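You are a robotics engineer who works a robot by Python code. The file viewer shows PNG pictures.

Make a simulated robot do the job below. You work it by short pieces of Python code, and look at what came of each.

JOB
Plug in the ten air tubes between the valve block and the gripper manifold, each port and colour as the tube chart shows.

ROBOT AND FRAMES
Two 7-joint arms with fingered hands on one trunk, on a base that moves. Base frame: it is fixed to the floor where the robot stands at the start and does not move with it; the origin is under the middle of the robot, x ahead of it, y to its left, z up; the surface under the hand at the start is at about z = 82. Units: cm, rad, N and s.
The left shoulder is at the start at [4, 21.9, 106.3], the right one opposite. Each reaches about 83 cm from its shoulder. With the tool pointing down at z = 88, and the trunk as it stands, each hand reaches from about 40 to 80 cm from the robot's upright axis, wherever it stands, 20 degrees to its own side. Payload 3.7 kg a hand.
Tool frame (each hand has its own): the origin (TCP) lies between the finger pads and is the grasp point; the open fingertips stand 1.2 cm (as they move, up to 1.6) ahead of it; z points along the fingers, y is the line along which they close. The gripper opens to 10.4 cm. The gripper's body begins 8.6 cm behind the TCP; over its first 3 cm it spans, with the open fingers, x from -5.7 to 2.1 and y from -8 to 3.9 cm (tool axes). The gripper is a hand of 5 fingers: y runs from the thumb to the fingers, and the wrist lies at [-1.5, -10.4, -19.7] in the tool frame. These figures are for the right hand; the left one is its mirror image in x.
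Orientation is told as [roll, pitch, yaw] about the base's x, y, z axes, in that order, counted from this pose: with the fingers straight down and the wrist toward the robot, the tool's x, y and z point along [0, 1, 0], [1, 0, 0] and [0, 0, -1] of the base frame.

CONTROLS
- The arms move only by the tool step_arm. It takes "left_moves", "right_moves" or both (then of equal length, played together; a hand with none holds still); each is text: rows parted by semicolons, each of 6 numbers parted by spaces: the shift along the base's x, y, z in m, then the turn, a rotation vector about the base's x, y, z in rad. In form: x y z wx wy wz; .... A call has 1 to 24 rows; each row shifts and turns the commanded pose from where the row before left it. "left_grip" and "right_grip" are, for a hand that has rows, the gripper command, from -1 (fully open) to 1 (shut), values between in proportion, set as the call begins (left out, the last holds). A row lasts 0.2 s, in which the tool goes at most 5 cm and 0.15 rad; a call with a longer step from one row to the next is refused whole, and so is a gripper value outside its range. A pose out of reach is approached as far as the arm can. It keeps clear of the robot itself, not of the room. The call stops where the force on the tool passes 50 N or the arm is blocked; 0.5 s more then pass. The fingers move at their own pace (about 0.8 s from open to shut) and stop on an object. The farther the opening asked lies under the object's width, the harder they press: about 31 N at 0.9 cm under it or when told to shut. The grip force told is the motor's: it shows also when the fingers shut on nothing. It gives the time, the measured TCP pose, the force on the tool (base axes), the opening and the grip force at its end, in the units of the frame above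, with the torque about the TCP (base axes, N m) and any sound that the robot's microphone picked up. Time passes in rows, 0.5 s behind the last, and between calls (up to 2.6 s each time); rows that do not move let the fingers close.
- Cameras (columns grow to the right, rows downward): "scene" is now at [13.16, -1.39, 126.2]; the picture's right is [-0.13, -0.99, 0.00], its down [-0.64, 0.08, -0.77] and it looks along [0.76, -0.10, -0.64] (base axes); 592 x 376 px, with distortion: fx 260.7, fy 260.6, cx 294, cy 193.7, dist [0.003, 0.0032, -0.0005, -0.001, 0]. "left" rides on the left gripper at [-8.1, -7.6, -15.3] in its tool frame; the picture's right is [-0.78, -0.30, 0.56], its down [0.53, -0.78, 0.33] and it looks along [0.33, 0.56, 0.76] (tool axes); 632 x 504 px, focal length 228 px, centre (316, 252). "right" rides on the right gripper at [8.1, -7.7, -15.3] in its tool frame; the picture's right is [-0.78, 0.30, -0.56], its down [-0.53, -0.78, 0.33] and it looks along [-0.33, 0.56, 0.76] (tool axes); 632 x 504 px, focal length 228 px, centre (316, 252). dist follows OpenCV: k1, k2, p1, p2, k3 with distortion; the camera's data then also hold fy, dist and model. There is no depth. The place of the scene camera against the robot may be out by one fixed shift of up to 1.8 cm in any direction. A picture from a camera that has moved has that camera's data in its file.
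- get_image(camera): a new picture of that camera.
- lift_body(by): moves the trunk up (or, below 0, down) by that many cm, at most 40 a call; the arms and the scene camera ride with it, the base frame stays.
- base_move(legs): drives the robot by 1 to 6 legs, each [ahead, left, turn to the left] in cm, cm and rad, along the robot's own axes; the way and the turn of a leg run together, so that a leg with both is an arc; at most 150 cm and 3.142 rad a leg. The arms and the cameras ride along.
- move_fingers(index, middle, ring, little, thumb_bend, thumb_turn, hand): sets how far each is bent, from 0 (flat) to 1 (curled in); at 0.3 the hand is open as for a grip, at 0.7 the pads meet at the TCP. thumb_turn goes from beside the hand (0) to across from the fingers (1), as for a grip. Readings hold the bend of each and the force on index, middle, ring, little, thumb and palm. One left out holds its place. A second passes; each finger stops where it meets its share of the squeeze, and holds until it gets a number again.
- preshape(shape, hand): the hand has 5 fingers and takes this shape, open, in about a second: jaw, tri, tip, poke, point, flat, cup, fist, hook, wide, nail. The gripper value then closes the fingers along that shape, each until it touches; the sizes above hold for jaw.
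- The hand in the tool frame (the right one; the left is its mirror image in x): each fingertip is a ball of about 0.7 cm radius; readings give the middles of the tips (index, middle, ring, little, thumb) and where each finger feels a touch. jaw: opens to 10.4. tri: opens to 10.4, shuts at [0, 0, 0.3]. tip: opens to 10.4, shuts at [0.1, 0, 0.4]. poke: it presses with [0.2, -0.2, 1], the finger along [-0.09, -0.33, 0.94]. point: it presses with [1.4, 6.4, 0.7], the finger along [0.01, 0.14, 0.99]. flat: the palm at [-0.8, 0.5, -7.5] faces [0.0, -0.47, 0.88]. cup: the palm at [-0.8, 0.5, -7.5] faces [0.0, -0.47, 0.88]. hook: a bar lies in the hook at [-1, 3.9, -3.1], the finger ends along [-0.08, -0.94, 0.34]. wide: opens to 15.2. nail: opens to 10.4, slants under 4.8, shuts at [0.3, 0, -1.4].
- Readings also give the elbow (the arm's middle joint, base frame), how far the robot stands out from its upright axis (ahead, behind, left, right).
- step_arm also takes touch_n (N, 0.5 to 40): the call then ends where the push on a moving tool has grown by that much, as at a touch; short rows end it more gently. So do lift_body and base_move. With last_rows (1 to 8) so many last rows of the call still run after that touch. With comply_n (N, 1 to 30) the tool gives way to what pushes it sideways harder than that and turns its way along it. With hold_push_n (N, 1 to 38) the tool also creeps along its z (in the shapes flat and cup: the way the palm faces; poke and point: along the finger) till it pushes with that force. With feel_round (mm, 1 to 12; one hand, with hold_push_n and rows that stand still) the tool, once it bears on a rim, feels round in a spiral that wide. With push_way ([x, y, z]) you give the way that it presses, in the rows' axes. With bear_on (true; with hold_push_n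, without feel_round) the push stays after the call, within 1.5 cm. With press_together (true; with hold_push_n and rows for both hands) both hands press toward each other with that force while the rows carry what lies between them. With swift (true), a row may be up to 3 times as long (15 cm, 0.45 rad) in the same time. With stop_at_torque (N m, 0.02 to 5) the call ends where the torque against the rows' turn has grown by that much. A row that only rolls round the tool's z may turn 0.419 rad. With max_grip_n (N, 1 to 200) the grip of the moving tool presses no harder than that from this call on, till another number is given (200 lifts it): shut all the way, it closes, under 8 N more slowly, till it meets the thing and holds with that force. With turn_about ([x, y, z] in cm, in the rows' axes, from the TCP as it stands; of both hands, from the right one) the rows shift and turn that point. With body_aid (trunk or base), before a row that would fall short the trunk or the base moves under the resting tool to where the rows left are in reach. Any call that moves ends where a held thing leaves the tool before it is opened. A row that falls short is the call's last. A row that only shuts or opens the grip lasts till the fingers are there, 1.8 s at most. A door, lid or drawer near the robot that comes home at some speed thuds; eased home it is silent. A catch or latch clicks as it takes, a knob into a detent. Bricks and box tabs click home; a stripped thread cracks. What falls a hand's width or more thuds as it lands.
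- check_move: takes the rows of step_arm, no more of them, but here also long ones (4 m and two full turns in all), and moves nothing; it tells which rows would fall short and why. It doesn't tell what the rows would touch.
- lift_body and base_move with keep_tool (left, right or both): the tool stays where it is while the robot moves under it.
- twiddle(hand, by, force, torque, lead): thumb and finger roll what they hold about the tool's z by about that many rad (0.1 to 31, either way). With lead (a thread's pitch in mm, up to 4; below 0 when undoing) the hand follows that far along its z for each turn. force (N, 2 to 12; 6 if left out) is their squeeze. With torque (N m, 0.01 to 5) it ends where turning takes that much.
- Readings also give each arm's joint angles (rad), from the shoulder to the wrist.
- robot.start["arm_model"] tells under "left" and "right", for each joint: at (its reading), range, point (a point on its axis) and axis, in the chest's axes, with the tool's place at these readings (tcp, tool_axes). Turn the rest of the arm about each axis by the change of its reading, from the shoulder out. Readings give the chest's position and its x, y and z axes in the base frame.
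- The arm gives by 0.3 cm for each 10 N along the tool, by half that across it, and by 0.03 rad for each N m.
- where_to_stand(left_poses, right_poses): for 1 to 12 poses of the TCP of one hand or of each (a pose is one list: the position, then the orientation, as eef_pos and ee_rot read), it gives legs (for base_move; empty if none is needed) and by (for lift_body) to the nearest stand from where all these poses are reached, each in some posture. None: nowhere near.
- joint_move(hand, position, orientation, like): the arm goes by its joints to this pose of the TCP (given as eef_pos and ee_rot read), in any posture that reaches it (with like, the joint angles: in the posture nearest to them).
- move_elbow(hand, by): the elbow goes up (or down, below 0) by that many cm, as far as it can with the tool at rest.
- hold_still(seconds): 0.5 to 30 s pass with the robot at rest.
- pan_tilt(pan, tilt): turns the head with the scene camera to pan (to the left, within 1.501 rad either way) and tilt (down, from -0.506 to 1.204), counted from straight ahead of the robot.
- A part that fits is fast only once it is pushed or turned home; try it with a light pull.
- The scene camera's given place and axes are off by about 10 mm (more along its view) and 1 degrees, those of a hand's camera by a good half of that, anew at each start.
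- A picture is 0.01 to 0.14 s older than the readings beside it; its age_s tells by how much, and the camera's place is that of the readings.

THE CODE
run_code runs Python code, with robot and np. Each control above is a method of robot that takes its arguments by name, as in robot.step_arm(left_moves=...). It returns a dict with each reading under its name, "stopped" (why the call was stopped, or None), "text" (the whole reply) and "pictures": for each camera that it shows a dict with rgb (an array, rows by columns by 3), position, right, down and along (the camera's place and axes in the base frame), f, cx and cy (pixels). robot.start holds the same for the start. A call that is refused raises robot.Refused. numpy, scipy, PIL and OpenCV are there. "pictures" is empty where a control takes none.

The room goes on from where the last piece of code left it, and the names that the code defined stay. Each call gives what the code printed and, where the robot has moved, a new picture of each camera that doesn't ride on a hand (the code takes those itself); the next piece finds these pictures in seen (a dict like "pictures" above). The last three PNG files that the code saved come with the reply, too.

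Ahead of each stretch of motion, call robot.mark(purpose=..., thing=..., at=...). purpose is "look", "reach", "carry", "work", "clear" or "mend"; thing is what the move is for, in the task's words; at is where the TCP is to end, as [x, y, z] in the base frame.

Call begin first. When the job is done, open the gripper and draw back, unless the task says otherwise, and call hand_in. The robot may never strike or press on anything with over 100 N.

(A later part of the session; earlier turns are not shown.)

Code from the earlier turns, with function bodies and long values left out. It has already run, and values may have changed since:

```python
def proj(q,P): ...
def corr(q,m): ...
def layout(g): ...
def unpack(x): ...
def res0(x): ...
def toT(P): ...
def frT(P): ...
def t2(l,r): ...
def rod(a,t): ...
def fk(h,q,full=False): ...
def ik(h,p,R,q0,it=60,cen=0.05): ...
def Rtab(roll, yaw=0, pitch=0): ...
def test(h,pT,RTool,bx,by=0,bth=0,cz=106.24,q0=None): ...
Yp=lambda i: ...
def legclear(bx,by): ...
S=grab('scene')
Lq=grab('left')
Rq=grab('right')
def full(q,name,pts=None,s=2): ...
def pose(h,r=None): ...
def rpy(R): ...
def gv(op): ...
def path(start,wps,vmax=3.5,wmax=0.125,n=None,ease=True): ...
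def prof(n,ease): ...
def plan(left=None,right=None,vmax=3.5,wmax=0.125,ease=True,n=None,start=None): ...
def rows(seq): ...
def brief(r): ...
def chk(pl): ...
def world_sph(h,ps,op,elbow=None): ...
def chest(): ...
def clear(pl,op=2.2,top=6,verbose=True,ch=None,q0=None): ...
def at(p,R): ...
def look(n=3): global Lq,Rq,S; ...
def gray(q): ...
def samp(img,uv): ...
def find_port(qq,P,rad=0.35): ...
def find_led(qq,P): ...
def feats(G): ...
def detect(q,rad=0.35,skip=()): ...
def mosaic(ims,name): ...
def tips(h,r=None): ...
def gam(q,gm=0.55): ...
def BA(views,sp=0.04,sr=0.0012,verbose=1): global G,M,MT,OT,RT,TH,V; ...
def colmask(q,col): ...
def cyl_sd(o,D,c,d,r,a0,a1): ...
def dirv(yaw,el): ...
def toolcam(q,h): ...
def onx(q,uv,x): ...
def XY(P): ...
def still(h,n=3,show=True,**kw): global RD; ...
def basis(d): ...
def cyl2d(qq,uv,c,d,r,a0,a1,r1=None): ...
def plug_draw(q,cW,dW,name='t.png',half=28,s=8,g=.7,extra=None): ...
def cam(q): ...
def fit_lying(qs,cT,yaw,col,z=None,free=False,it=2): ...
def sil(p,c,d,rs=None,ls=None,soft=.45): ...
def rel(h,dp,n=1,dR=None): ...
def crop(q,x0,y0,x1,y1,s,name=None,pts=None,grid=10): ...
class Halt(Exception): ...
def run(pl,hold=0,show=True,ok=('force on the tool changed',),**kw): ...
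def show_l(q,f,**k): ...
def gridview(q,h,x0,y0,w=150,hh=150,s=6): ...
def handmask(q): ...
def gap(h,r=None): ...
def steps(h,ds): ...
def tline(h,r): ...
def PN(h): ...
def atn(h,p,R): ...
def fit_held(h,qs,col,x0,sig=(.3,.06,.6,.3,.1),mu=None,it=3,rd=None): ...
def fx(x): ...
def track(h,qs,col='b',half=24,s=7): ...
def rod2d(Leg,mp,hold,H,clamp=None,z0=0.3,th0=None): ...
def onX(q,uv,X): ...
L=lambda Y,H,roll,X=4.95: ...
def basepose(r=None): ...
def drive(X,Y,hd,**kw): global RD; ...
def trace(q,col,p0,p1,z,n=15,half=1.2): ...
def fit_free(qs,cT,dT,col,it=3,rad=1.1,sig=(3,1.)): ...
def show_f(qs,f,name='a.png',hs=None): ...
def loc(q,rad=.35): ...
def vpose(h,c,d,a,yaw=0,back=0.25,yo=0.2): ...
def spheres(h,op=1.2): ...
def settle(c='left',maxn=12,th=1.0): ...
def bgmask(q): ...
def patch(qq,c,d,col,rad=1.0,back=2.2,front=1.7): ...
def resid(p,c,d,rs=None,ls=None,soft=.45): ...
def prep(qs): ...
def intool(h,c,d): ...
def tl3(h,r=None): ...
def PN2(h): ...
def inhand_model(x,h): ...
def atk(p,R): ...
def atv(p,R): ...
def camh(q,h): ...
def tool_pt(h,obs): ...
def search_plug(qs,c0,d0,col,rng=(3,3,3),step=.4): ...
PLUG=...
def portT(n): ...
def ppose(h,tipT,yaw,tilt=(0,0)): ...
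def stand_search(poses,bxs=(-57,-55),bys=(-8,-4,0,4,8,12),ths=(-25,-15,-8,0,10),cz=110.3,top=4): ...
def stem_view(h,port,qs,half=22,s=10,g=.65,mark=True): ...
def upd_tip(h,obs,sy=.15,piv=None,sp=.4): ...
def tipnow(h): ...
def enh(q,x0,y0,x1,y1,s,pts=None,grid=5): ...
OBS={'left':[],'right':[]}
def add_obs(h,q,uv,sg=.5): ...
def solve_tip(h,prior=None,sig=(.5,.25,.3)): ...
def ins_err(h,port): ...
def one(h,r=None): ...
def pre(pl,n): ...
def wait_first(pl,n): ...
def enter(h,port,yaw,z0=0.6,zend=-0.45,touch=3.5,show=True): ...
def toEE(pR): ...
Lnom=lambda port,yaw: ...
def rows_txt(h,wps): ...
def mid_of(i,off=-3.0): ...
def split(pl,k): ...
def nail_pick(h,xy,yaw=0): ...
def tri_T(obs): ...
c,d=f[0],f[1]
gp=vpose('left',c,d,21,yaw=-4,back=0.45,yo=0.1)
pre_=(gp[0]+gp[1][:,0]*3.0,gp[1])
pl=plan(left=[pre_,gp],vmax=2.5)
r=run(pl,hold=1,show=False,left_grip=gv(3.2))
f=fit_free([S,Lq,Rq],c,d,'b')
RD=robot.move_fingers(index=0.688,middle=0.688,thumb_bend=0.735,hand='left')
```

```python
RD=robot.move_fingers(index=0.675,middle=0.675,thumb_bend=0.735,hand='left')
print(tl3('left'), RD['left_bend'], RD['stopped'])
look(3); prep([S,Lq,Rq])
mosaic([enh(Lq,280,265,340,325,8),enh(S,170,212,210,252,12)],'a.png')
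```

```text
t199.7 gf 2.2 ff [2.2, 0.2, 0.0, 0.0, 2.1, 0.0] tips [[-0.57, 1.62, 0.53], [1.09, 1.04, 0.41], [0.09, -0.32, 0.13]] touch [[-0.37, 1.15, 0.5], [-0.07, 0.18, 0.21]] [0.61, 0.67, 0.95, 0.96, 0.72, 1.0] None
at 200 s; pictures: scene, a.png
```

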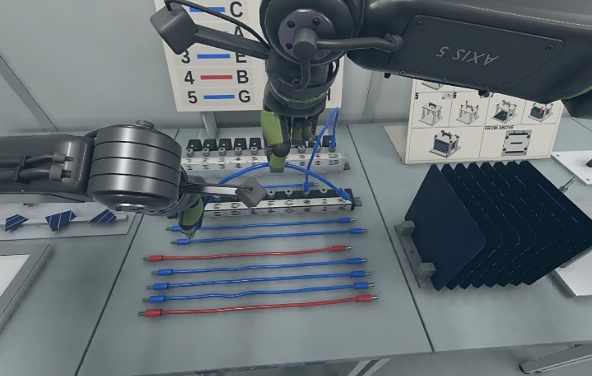

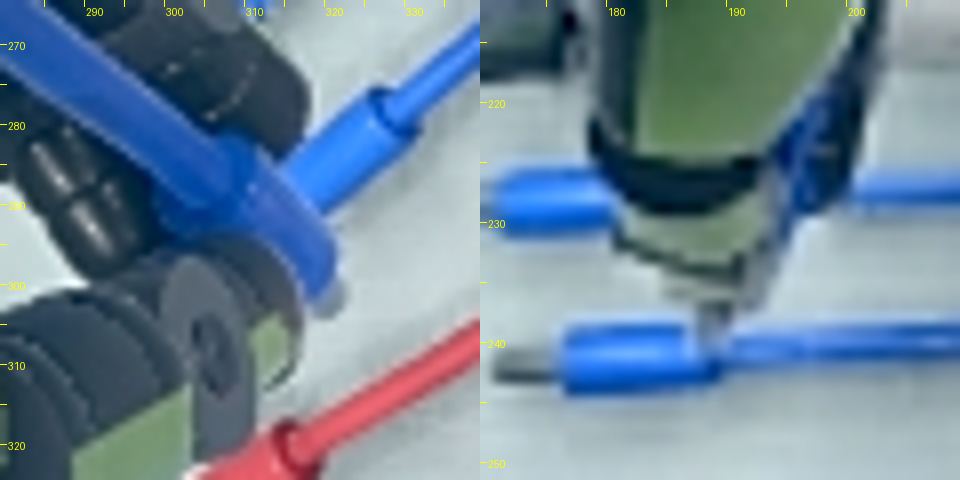

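```python
r=still('left',4,show=False,left_grip=gv(0.1),max_grip_n=15)
print(tl3('left'), RD['left_bend'], RD['stopped'],RD['left_opening'],RD['left_shape'])
look(3); prep([S,Lq,Rq])
mosaic([enh(Lq,280,265,340,325,8),enh(S,170,212,210,252,12)],'a.png')
```

```text
t201.0 gf 11.1 ff [6.7, 0.0, 0.0, 0.0, 10.0, 0.0] tips [[-0.91, 1.24, 0.52], [0.88, 0.39, 0.16], [0.15, -0.41, 0.37]] touch [[-0.72, 0.98, 0.41], [0.13, -0.01, 0.24]] [0.64, 0.71, 0.99, 1.0, 0.7, 1.0] None 0.02 tri
at 201 s; pictures: scene, a.png
```

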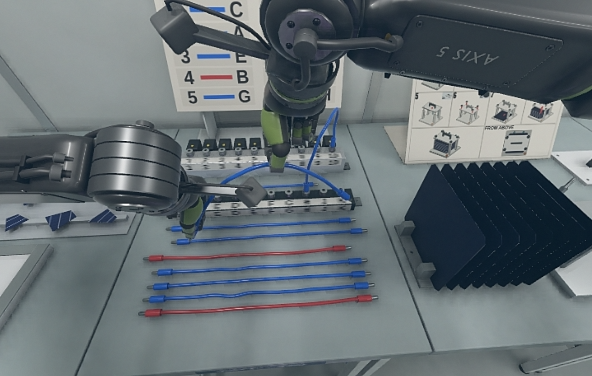

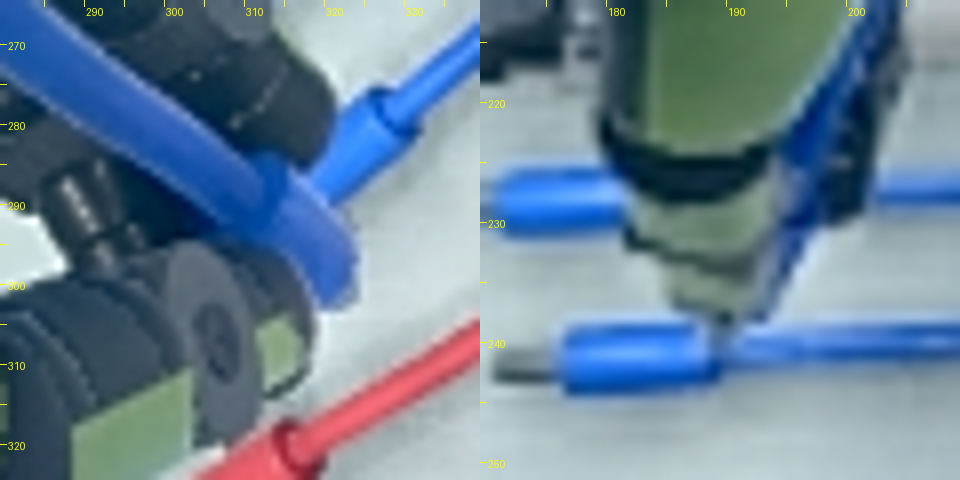

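```python
robot.mark(purpose='mend',thing='grip on the left plug of the blue tube for 8-F',at=list(frT(pose('left')[0])))
r=still('left',3,show=False,left_grip=gv(2.0))
settle('left'); look(3); prep([S,Lq,Rq])
print(tl3('left'))
show_f([Lq],(c,d,0)); print(intool('left',c,d))
```

```text
t202.3 gf 0.1 ff [0.0, 0.0, 0.0, 0.0, 0.0, 0.0] tips [[-0.82, 1.67, 0.46], [0.96, 1.64, 0.45], [0.01, -1.82, 0.31]] touch []
centre [0.18 0.04 0.86] dir [ 0.36 -0.    0.93]; axis at z=.35: [-0.02  0.04], -0.54 from centre; a=21.2
at 203 s; pictures: scene, a.png
```

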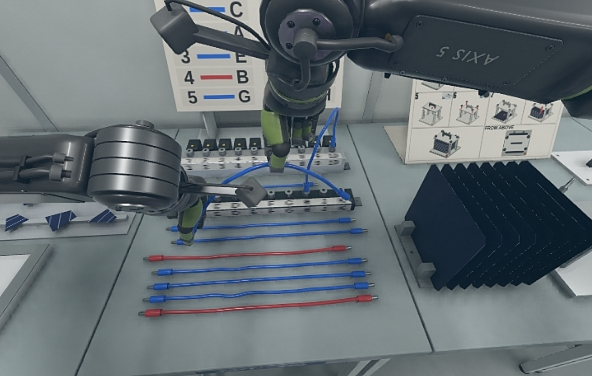

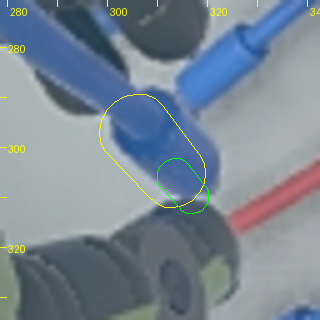

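```python
p,R=pose('left')
robot.mark(purpose='reach',thing='left plug of the blue tube for 8-F',at=list(frT(p-R[:,0]*0.28)))
run(steps('left',[-R[:,0]*0.28]),show=False)
r=still('left',4,show=False,left_grip=gv(0.1),max_grip_n=12)
print(tl3('left'), RD['left_bend'], RD['stopped'],RD['left_opening'],RD['left_shape'])
look(3); prep([S,Lq,Rq])
mosaic([enh(Lq,280,265,340,325,8),enh(S,170,212,210,252,12)],'a.png')
```

```text
t205.0 gf 8.3 ff [4.1, 6.8, 0.0, 0.1, 6.5, 0.0] tips [[-0.87, 0.44, 0.4], [0.95, 0.84, 0.5], [-0.04, -0.83, 0.16]] touch [[-0.42, 0.42, 0.12], [0.64, 0.73, 0.7], [-0.02, -0.24, 0.24]] [0.7, 0.68, 1.0, 1.0, 0.69, 1.0] None 0.17 tri
at 205 s; pictures: scene, a.png
```

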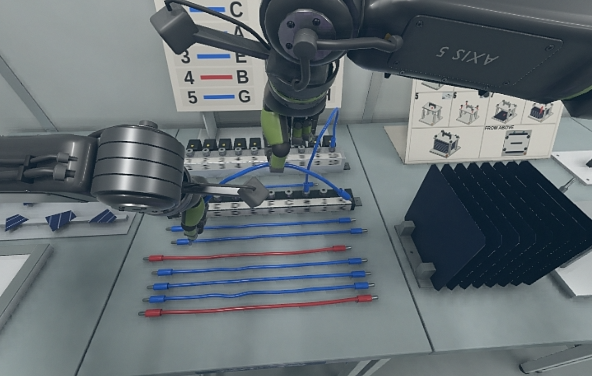

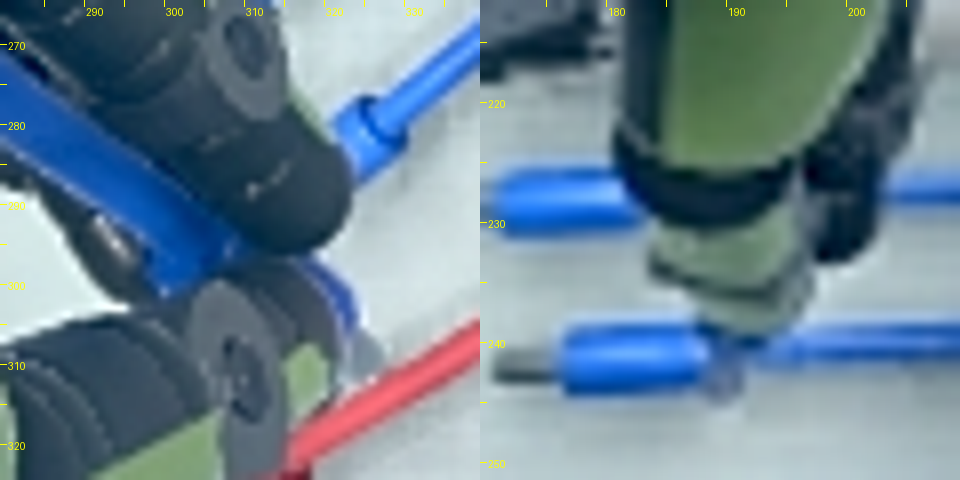

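```python
LUP=(np.array([-12.5,9,110.5]),Rtab(0,0))
RF=atk([-13,-6.6,104.3],Rtab(45))
pl=plan(left=[(np.array([-13.5,12,101.]),Rtab(3,0)),LUP],right=[RF],vmax=3.0)
clear(pl,op=1,top=3); chk(pl)
print(RF[0], pose('right')[0])
```

```text
rows 8 [((3.3, 'cam/tip2', 0), 'LR'), ((9.0, 'itip', 0), ('l', 'table')), ((9.0, 'itip', 0), ('r', 'table'))] LR (3.3, 'cam/tip2', 0) {'left': array([0. , 0.1]), 'right': array([0.  , 0.35])}
[-12.6   -6.11 103.38] [-12.19  -3.62 103.59]
at 205 s; pictures: scene
```

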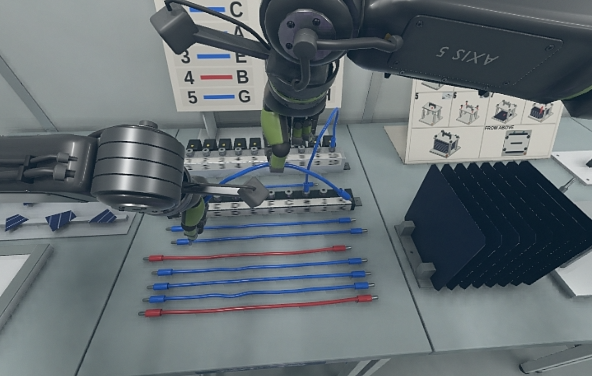

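```python
robot.mark(purpose='carry',thing='blue tube for 8-F, hung from the left hand',at=list(frT(LUP[0])))
r=run(pl,show=False); one('left',r); one('right',r); print(tl3('left'))
look(2); full(S,'a.png',s=2)
p,R=pose('right')
RW_=(np.array([-13.5,-14.5,92.5]),Rtab(12))
pl=plan(right=[(p-R[:,2]*2.5+[0,-1,-1],R),RW_],vmax=3.5)
clear(pl,op=5,top=3); chk(pl)
```

```text
t207.3 left p [-12.67   9.01 110.52] F [0.6, -0.4, -1.1] mean None ff [4.5, 7.8, 0.1, 0.0, 6.3, 0.0] stop  {}
t207.3 right p [-12.61  -6.21 103.46] F [0.0, 0.3, 1.4] mean None ff [0.1, 0.1, 0.0, 0.0, 0.1, 0.1] stop  {}
t207.3 gf 8.3 ff [4.5, 7.8, 0.1, 0.0, 6.3, 0.0] tips [[-0.78, 0.44, 0.29], [0.95, 0.84, 0.5], [-0.12, -0.7, 0.15]] touch [[-0.49, 0.51, 0.1], [0.58, 0.72, 0.63], [-0.03, -0.27, 0.31]]
rows 8 [((6.7, 'elbow', 0), ('r', 'stack')), ((8.9, 'cam/cam', 0), 'LR'), ((9.0, 'itip', 0), ('r', 'table'))] LR (8.9, 'cam/cam', 0) {'left': array([0.  , 0.33]), 'right': array([0.  , 0.31])}
at 207 s; pictures: scene, a.png
```

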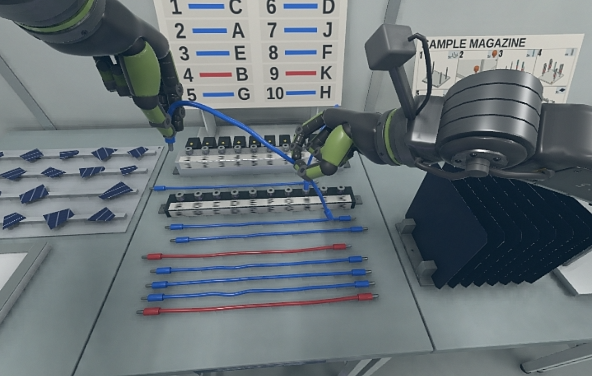

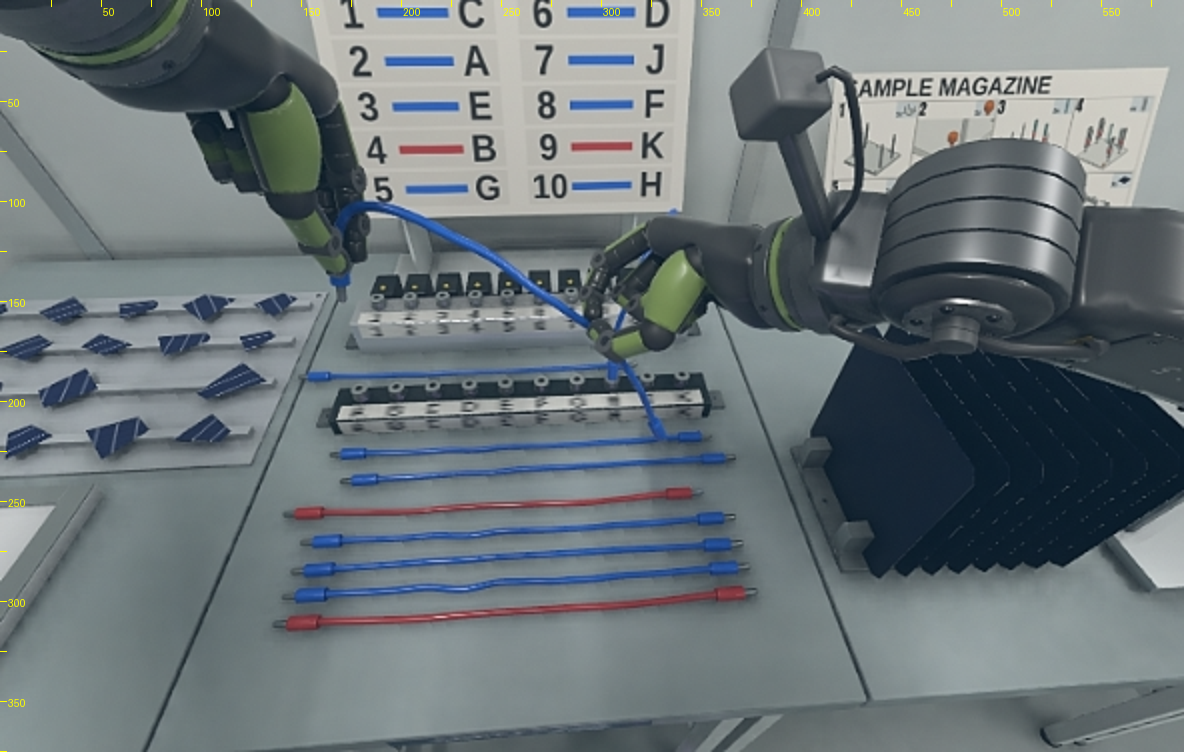

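```python
robot.mark(purpose='reach',thing='right plug of the blue tube for 8-F',at=list(frT(RW_[0])))
pl=plan(right=[(p-R[:,2]*2.5+[0,-1.5,-0.5],R),(np.array([-13.3,-14,98.]),Rtab(28)),RW_],vmax=3.5)
r=run(wait_first(pl,2),show=False,right_grip=gv(5.0)); one('right',r)
RD=robot.preshape(shape='tri',hand='right')
settle('right')
look(3); prep([S,Lq,Rq]); print(tl3('left'))
full(S,'a.png',s=2); full(Rq,'b.png',s=2); full(Lq,'c.png',s=2)
```

```text
t210.4 right p [-13.59 -14.4   92.48] F [-0.4, -0.4, 0.2] mean None ff [0.0, 0.0, 0.0, 0.0, 0.0, 0.0] stop  {}
t211.5 gf 8.4 ff [5.1, 8.0, 0.0, 0.0, 6.7, 0.0] tips [[-0.78, 0.44, 0.29], [0.95, 0.84, 0.5], [-0.12, -0.7, 0.15]] touch [[-0.46, 0.49, 0.11], [0.64, 0.71, 0.56], [-0.02, -0.15, 0.35]]
at 213 s; pictures: scene, a.png, b.png, c.png
```

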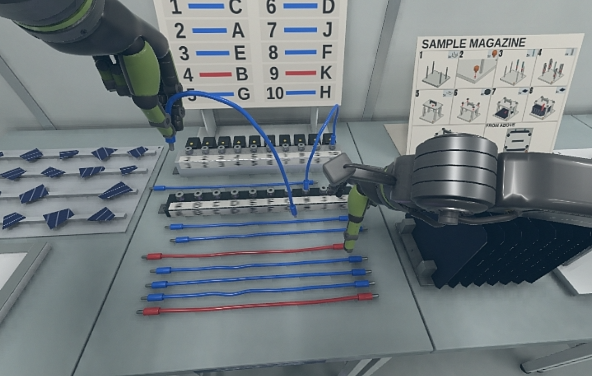

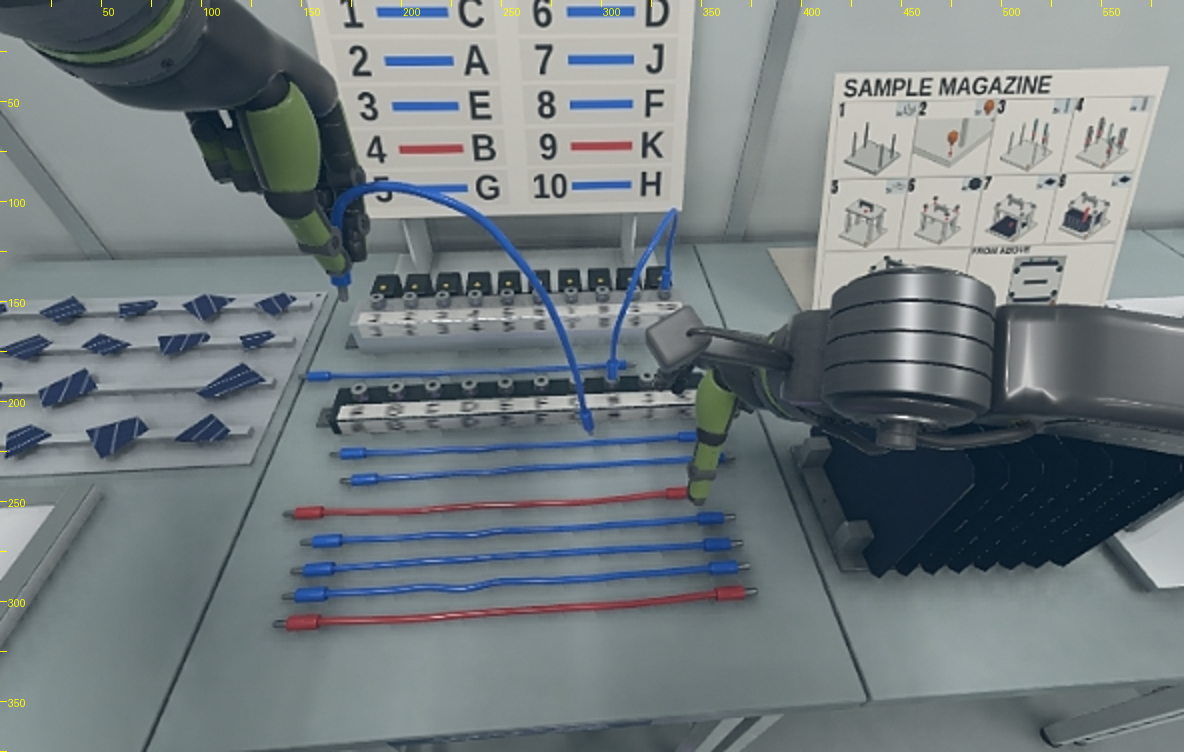

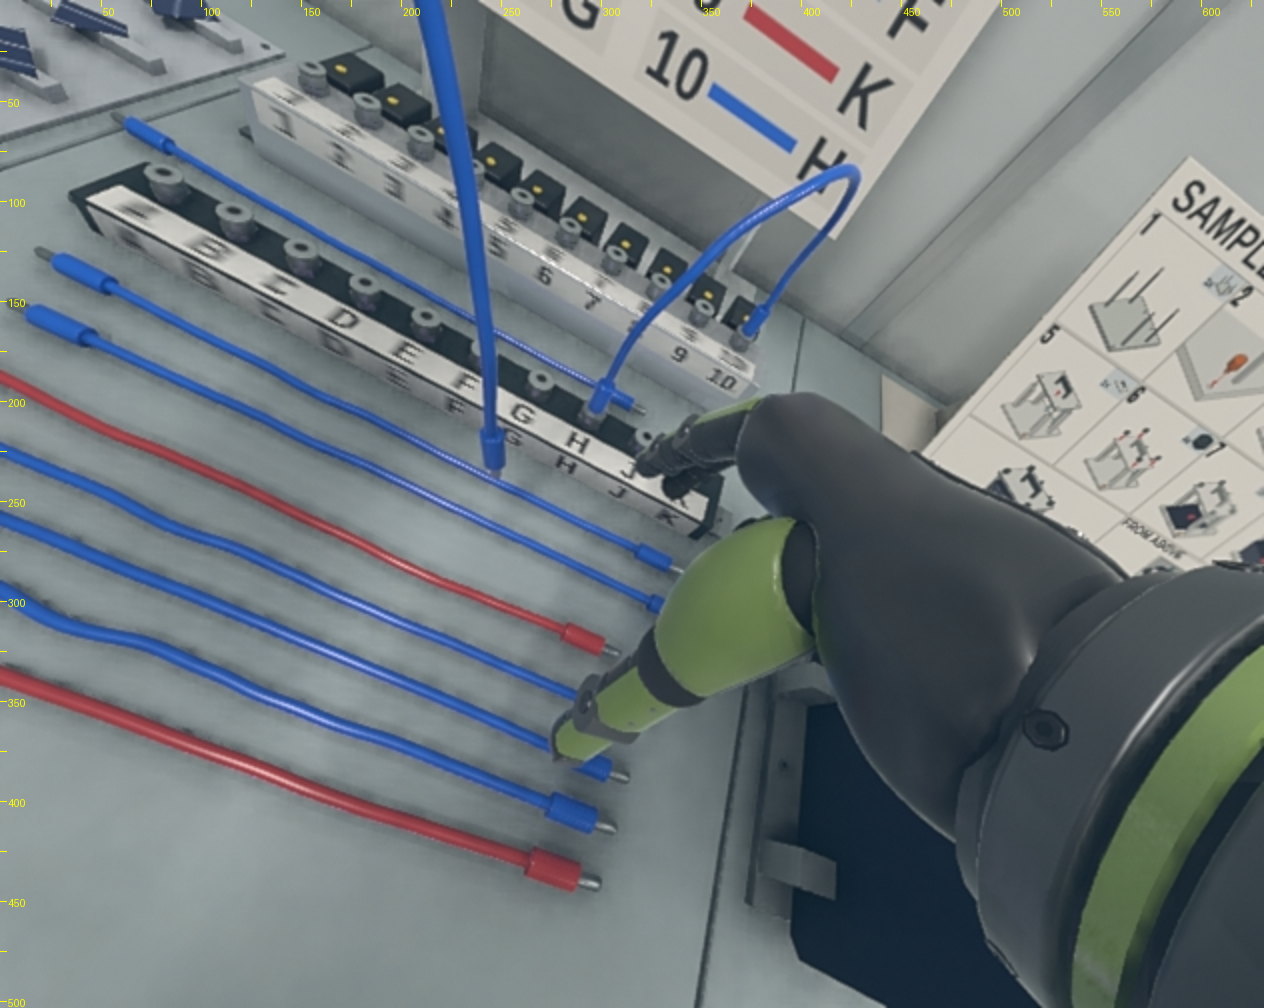

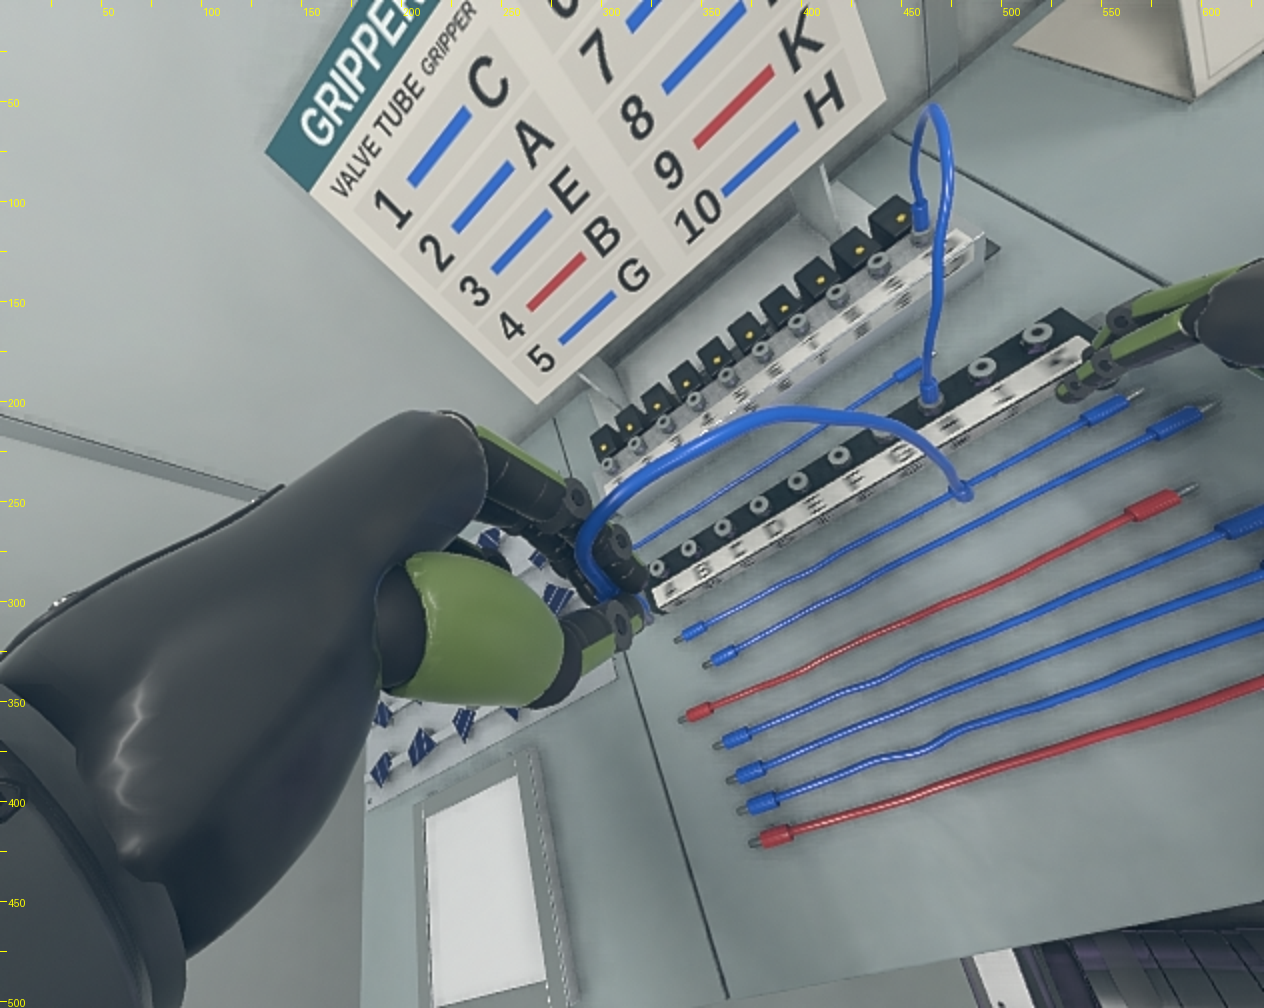

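```python
X,res=tri_T([(S,(293,209)),(Rq,(246,224)),(Lq,(481,245))]); c0=toT(X); print(c0,res)
f=fit_free([S,Lq,Rq],c0,np.array([0.1,-0.2,-0.97]),'b'); print(f)
show_f([S,Lq,Rq],f,'a.png')
mosaic([enh(S,160,132,184,156,18),enh(Lq,310,292,336,318,17)],'b.png')
```

```text
[-8.87 -6.55 89.18] [0.22201016020769332, 0.3854063990704188, 0.2723322085147171]
(array([-8.83, -6.5 , 89.26]), array([-0.02, -0.18, -0.98]), 0.08739038722746811)
at 213 s; pictures: a.png, b.png
```

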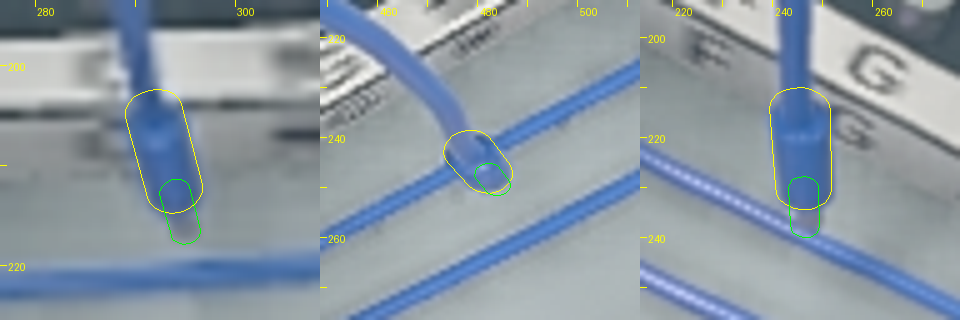

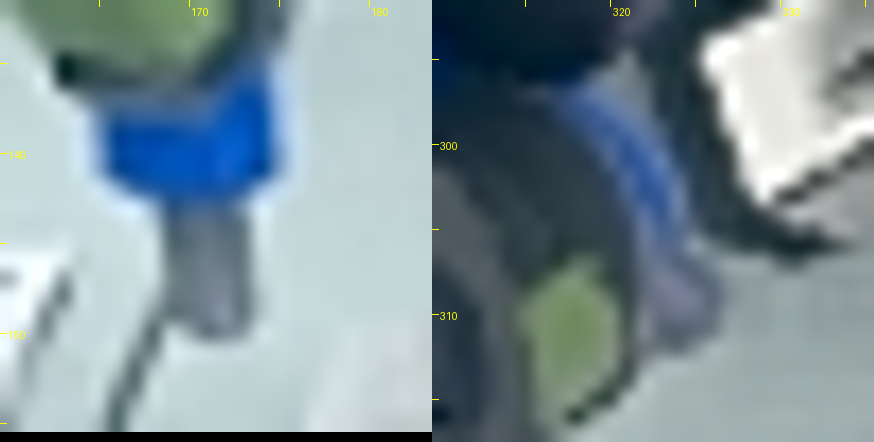

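```python
OBS['left']=[]
PLUG['left']={'tip':np.array([0,0,3.1]),'d':np.array([0,0,1.]),'piv':np.array([0.07,0.35,0.35])}
add_obs('left',S,(171.1,148.0),0.5); add_obs('left',Lq,(323.4,309.1),0.5)
solve_tip('left',sig=(1,1,1))
c,d=f[0],f[1]
for a,yaw in [(20,0),(20,-15),(18,-25)]:
    gp=vpose('right',c,d,a,yaw=yaw,back=0.35,yo=0.1)
    pre_=(gp[0]-gp[1][:,0]*3.0,gp[1])
    pl=plan(right=[pre_,gp],vmax=2.5)
    print(a,yaw,gp[0],rpy(gp[1]))
    clear(pl,op=4,top=3); chk(pl)
```

```text
left tip [ 0.54 -0.05  3.35] sd [0.07 0.08 0.12] d [ 0.15 -0.13  0.98] res [ 0.8  0.1 -0.6  0.3  0.5 -0.   0.3] | world [-12.72   9.55 107.17]
20 0 [-8.91 -6.5  89.95] [ 9.72  1.4  -0.25]
rows 6 [((4.5, 'mdip', 4), ('r', 'man')), ((5.2, 'fa2', 3), ('r', 'stack')), ((5.5, 'mdip', 4), ('r', 'mports'))] LR (7.4, 'ttip/cam', 6) {'left': array([0.  , 0.33]), 'right': array([0. , 0.3])}
20 -15 [-8.94 -6.47 89.95] [  9.7   -1.25 -14.77]
rows 6 [((5.1, 'mdip', 5), ('r', 'man')), ((5.7, 'ttip/cam', 6), 'LR'), ((5.8, 'fa2', 2), ('r', 'stack'))] LR (5.7, 'ttip/cam', 6) {'left': array([0.  , 0.33]), 'right': array([0. , 0.3])}
18 -25 [-8.95 -6.43 89.95] [  8.06  -2.98 -24.48]
rows 7 [((4.4, 'ttip/cam', 7), 'LR'), ((5.3, 'itip', 6), ('r', 'man')), ((6.0, 'itip', 7), ('r', 'mports'))] LR (4.4, 'ttip/cam', 7) {'left': array([0.  , 0.33]), 'right': array([0. , 0.3])}
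at 213 s; pictures: scene
```

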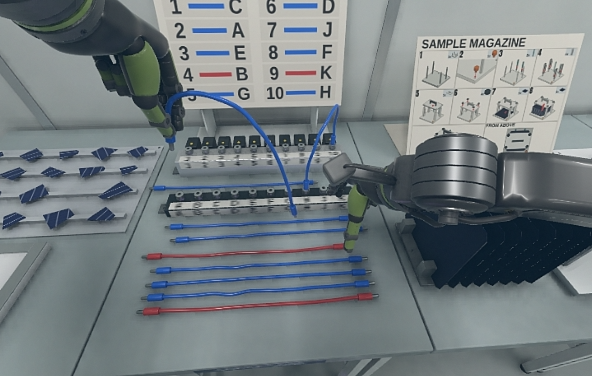

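```python
gp=vpose('right',c,d,19,yaw=0,back=0.25,yo=0.1)
pre_=(gp[0]-gp[1][:,0]*3.0,gp[1])
pl=plan(right=[pre_,gp],vmax=2.5)
robot.mark(purpose='reach',thing='right plug of the blue tube for 8-F',at=list(frT(gp[0])))
r=run(pl,hold=1,show=False,right_grip=gv(2.8)); one('right',r); print(gp[0]-pose('right')[0])
look(3); prep([S,Lq,Rq])
print(intool('right',c,d)); print(tl3('right'))
show_f([S,Lq,Rq],(c,d,0),'a.png')
```

```text
t214.6 right p [-8.84 -6.44 89.74] F [-0.2, -0.7, 0.2] mean None ff [0.1, 0.0, 0.0, 0.0, 0.0, 0.0] stop  {}
[-0.07 -0.07  0.12]
centre [-0.13  0.03  0.46] dir [-0.32  0.01  0.95]; axis at z=.35: [-0.09  0.03], -0.12 from centre; a=18.9
t214.6 gf 7.3 ff [0.1, 0.0, 0.0, 0.0, 0.0, 0.0] tips [[0.92, 1.76, 0.33], [-0.97, 1.95, 0.34], [-0.03, -2.08, 0.18]] touch []
at 215 s; pictures: scene, a.png
```

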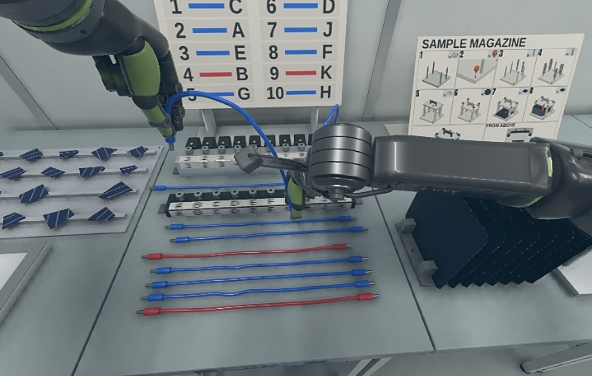

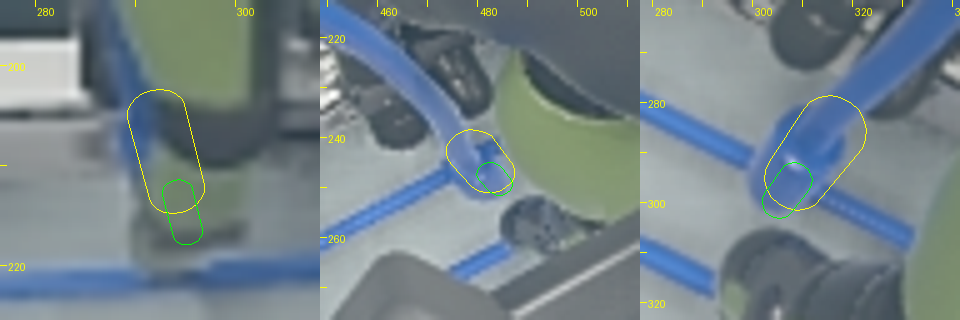

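```python
settle('right'); look(3); prep([S,Lq,Rq])
f2=fit_free([Lq,Rq],c,d,'b'); print(f2); intool('right',f2[0],f2[1]); show_f([S,Lq,Rq],f2,'a.png')
```

```text
(array([-8.7 , -6.37, 89.07]), array([-0.2 , -0.03, -0.98]), 0.09762090372970217)
at 215 s; pictures: a.png
```

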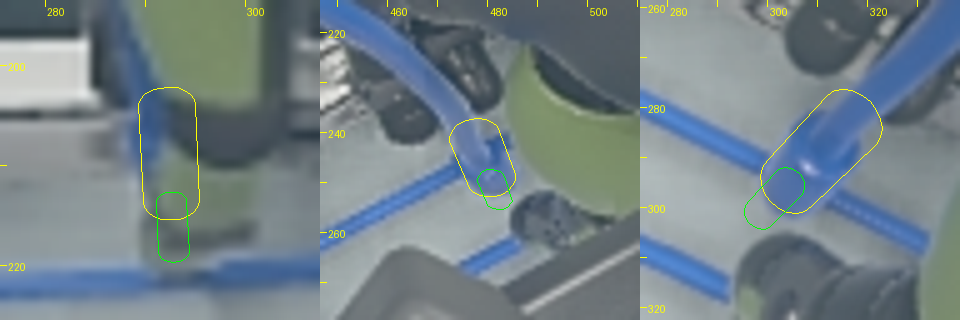

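```python
mosaic([enh(S,280,196,304,220,18),enh(Lq,468,233,492,257,18),enh(Rq,292,274,324,306,14)],'a.png')
for q in (S,Lq,Rq):
    print(proj(cam(q),frT(c-1.2*d)),proj(cam(q),frT(c+1.2*d)))
```

```text
[[292.08 204.63]] [[294.21 212.67]]
[[478.79 242.52]] [[482.52 247.17]]
[[316.12 285.21]] [[308.59 295.35]]
at 215 s; pictures: a.png
```

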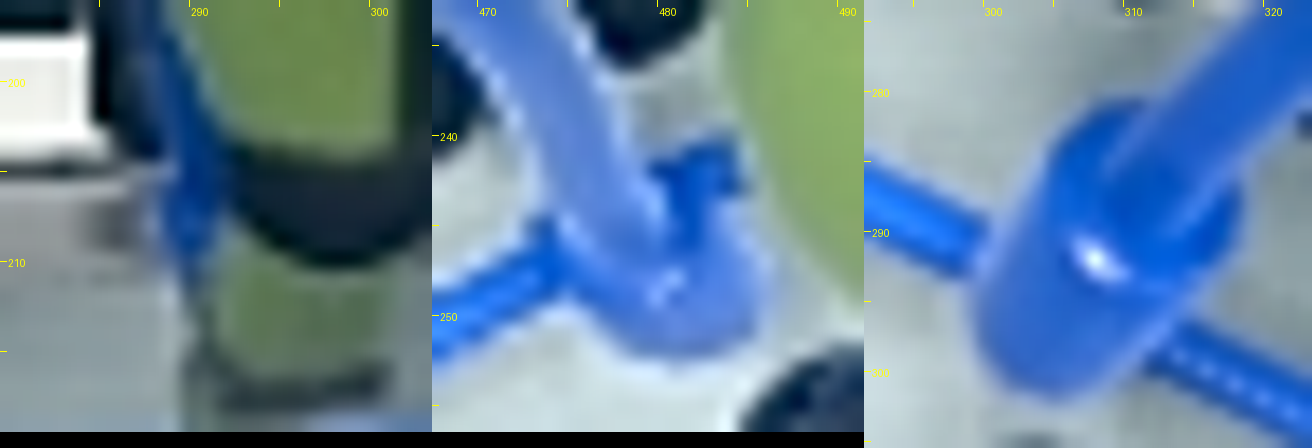

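```python
A,ra=tri_T([(Rq,(311.4,287.1)),(Lq,(478.3,244.8)),(S,(290.6,205.3))]); B,rb=tri_T([(Rq,(305.2,296)),(Lq,(481.2,248.3)),(S,(292.5,213.2))])
A,B=toT(A),toT(B); print(A,ra,B,rb,np.linalg.norm(B-A))
c2=(A+B)/2; d2=(B-A)/np.linalg.norm(B-A); print(intool('right',c2,d2))
```

```text
[-9.12 -5.99 90.59] [1.1064217919574015, 0.48619970344927727, 0.16825858612110184] [-9.   -6.43 88.14] [0.7835740418833739, 0.6712422869466032, 0.32545943874662464] 2.4984803748938025
centre [ 0.17 -0.21  0.41] dir [-0.32  0.08  0.94]; axis at z=.35: [ 0.19 -0.21], -0.07 from centre; a=18.8
at 215 s; pictures: none, as the robot has not moved
```

```python
p,R=pose('right')
run(steps('right',[R@np.array([0.22,-0.25,-0.22])]),show=False)
r=still('right',4,show=False,right_grip=gv(0.1),max_grip_n=12)
print(tl3('right'), RD['right_bend'], RD['stopped'],RD['right_opening'],RD['right_shape']); print(tl3('left'))
look(3); prep([S,Lq,Rq])
mosaic([enh(Rq,280,265,340,325,8),enh(S,272,190,312,230,12),enh(Lq,460,225,500,265,12)],'a.png')
```

```text
t217.4 gf 11.9 ff [2.7, 7.6, 0.1, 0.0, 9.7, 0.1] tips [[0.71, 0.41, 0.34], [-0.99, 1.0, 0.45], [0.04, -0.58, 0.18]] touch [[0.48, 0.41, 0.14], [-0.51, 0.74, 0.53], [0.08, -0.09, 0.26]] [0.71, 0.67, 1.0, 1.0, 0.69, 1.0] None 0.22 tri
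t217.4 gf 8.9 ff [5.4, 8.5, 0.0, 0.0, 6.7, 0.1] tips [[-0.78, 0.44, 0.29], [0.94, 0.92, 0.48], [-0.12, -0.7, 0.15]] touch [[-0.36, 0.44, 0.1], [0.59, 0.75, 0.47], [0.01, -0.26, 0.37]]
at 221 s; pictures: scene, a.png
```

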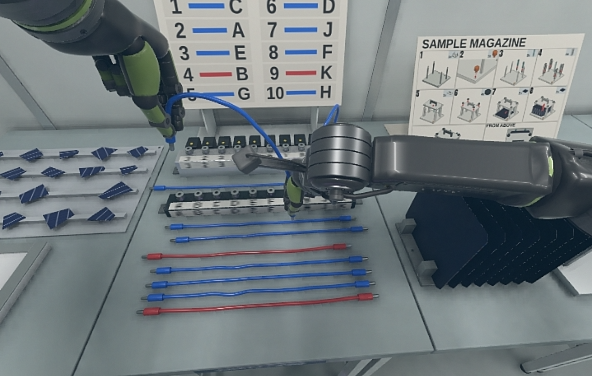

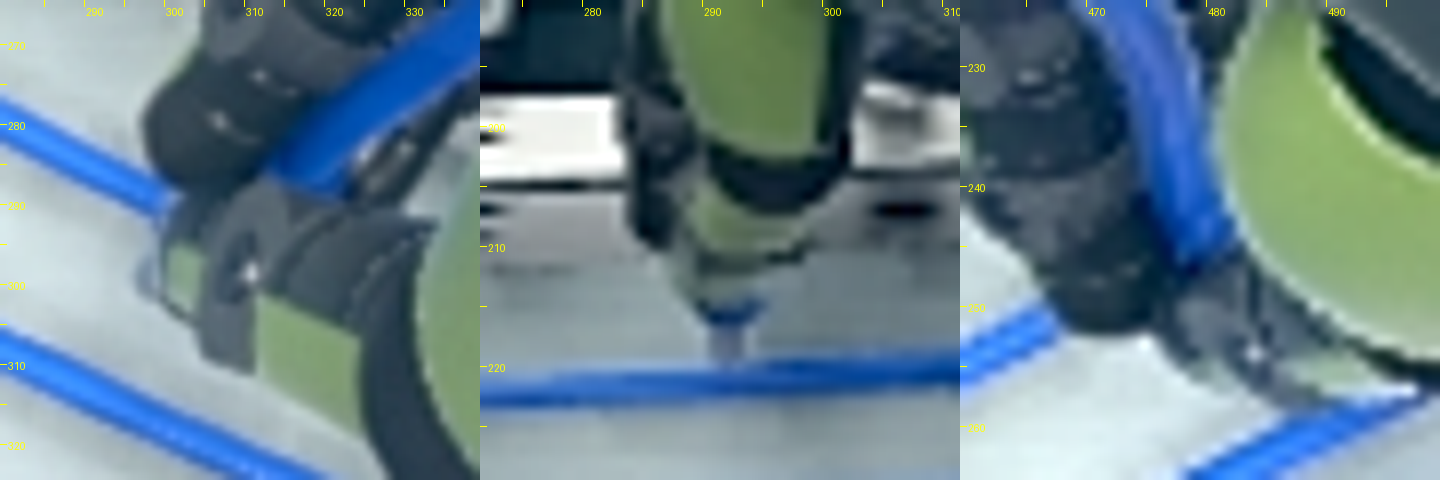

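```python
OBS['right']=[]
PLUG['right']={'tip':np.array([0,0,3.1]),'d':np.array([0,0,1.]),'piv':np.array([-0.05,0.45,0.35])}
add_obs('right',S,(292,218.7),0.6); add_obs('right',Rq,(299.3,299),0.8)
solve_tip('right',sig=(1,1,1))
P8=portT(8)
for yaw in (-25,-40):
  pL=ppose('left',P8+[0,0,1.1],yaw); print(yaw,pL[0],rpy(pL[1]))
  for pw,rw in [((-9.5,-11,91),(10,-20)),((-9.5,-14,91),(10,-20)),((-9,-10,90.5),(22,-10)),((-9,-14,91),(15,-30))]:
    pl=plan(left=[(np.array([3,2,101.]),Rtab(0,-20)),(pL[0]+[-1,1.5,3],pL[1]),pL],right=[(np.array(pw,float),Rtab(*rw))])
    print(pw,rw,end=' '); clear(pl,top=3)
chk(pl)
```

```text
right tip [-0.45 -0.22  3.16] sd [0.13 0.17 0.3 ] d [-0.14 -0.23  0.96] res [ 0.3 -0.3 -0.3  0.  -0.4 -0.2  0.1] | world [-9.39 -6.28 86.95]
-25 [12.65 -9.85 92.83] [ -8.9   -7.44 -24.42]
(-9.5, -11, 91) (10, -20) rows 13 [((3.2, 'ttip', 13), ('l', 'vports')), ((3.9, 'mdip', 13), ('l', 'sol')), ((4.1, 'lmcp', 13), ('l', 'chart'))] LR (7.1, 'ttip/cam', 0) {'left': array([0.  , 0.33]), 'right': array([0. , 0.5])}
(-9.5, -14, 91) (10, -20) rows 13 [((3.2, 'ttip', 13), ('l', 'vports')), ((3.9, 'mdip', 13), ('l', 'sol')), ((4.1, 'lmcp', 13), ('l', 'chart'))] LR (7.1, 'ttip/cam', 0) {'left': array([0.  , 0.33]), 'right': array([0.  , 0.46])}
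(-9, -10, 90.5) (22, -10) rows 13 [((3.2, 'ttip', 13), ('l', 'vports')), ((3.9, 'mdip', 13), ('l', 'sol')), ((4.1, 'lmcp', 13), ('l', 'chart'))] LR (7.1, 'ttip/cam', 0) {'left': array([0.  , 0.33]), 'right': array([0.  , 0.45])}
(-9, -14, 91) (15, -30) rows 13 [((3.2, 'ttip', 13), ('l', 'vports')), ((3.9, 'mdip', 13), ('l', 'sol')), ((4.1, 'lmcp', 13), ('l', 'chart'))] LR (7.1, 'ttip/cam', 0) {'left': array([0.  , 0.33]), 'right': array([0.  , 0.45])}
-40 [12.7  -9.76 92.83] [ -8.9   -7.44 -39.42]
(-9.5, -11, 91) (10, -20) rows 13 [((2.9, 'lmcp', 13), ('l', 'chart')), ((3.1, 'ttip', 13), ('l', 'vports')), ((3.9, 'mdip', 13), ('l', 'sol'))] LR (7.1, 'ttip/cam', 0) {'left': array([0.  , 0.33]), 'right': array([0. , 0.5])}
(-9.5, -14, 91) (10, -20) rows 13 [((2.9, 'lmcp', 13), ('l', 'chart')), ((3.1, 'ttip', 13), ('l', 'vports')), ((3.9, 'mdip', 13), ('l', 'sol'))] LR (7.1, 'ttip/cam', 0) {'left': array([0.  , 0.33]), 'right': array([0.  , 0.46])}
(-9, -10, 90.5) (22, -10) rows 13 [((2.9, 'lmcp', 13), ('l', 'chart')), ((3.1, 'ttip', 13), ('l', 'vports')), ((3.9, 'mdip', 13), ('l', 'sol'))] LR (7.1, 'ttip/cam', 0) {'left': array([0.  , 0.33]), 'right': array([0.  , 0.45])}
(-9, -14, 91) (15, -30) rows 13 [((2.9, 'lmcp', 13), ('l', 'chart')), ((3.1, 'ttip', 13), ('l', 'vports')), ((3.9, 'mdip', 13), ('l', 'sol'))] LR (7.1, 'ttip/cam', 0) {'left': array([0.  , 0.33]), 'right': array([0.  , 0.45])}
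at 224 s; pictures: scene
```

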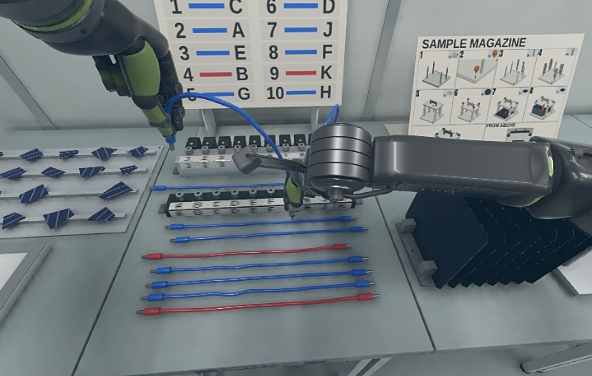

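```python
print(tl3('left')); print(tl3('right'))
pL=ppose('left',P8+[0,0,1.1],-35)
pl=plan(left=[(np.array([3,2,101.]),Rtab(-4,-18)),(pL[0]+[-1,1.5,3],pL[1]),pL],right=[(np.array([-9,-9,90.8]),Rtab(10,-15))])
clear(pl,top=3); chk(pl)
robot.mark(purpose='carry',thing='blue tube plug to valve port 8',at=list(frT(pL[0])))
r=run(pl,hold=1,show=False); one('left',r); print(tl3('left')); print(tl3('right'))
look(3); prep([S,Lq,Rq])
stem_view('left',8,[S,Rq,Lq],half=22,s=10); print(ins_err('left',8))
full(Rq,'b.png',s=2)
```

```text
t217.4 gf 8.9 ff [5.4, 8.5, 0.0, 0.0, 6.7, 0.1] tips [[-0.78, 0.44, 0.29], [0.94, 0.92, 0.48], [-0.12, -0.7, 0.15]] touch [[-0.36, 0.44, 0.1], [0.59, 0.75, 0.47], [0.01, -0.26, 0.37]]
t217.4 gf 11.9 ff [2.7, 7.6, 0.1, 0.0, 9.7, 0.1] tips [[0.71, 0.41, 0.34], [-0.99, 1.0, 0.45], [0.04, -0.58, 0.18]] touch [[0.48, 0.41, 0.14], [-0.51, 0.74, 0.53], [0.08, -0.09, 0.26]]
rows 13 [((3.1, 'ttip', 13), ('l', 'vports')), ((3.3, 'lmcp', 13), ('l', 'chart')), ((3.9, 'mdip', 13), ('l', 'sol'))] LR (7.1, 'ttip/cam', 1) {'left': array([0.  , 0.33]), 'right': array([0.  , 0.54])}
t229.7 left p [12.66 -9.66 92.7 ] F [0.7, 0.1, -0.1] mean None ff [6.0, 8.9, 0.0, 0.0, 6.7, 0.1] stop  {}
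t229.7 gf 8.5 ff [6.0, 8.9, 0.0, 0.0, 6.7, 0.1] tips [[-0.78, 0.44, 0.29], [0.94, 0.92, 0.48], [-0.12, -0.7, 0.15]] touch [[-0.39, 0.4, 0.23], [0.6, 0.68, 0.52], [0.09, -0.14, 0.26]]
t229.7 gf 8.2 ff [2.2, 7.7, 0.0, 0.0, 6.9, 0.0] tips [[0.81, 0.31, 0.29], [-0.99, 1.0, 0.45], [0.2, -0.58, 0.25]] touch [[0.5, 0.35, 0.38], [-0.47, 0.8, 0.57], [0.11, -0.1, 0.32]]
[-0.03  0.11  0.97]
at 230 s; pictures: scene, a.png, b.png
```

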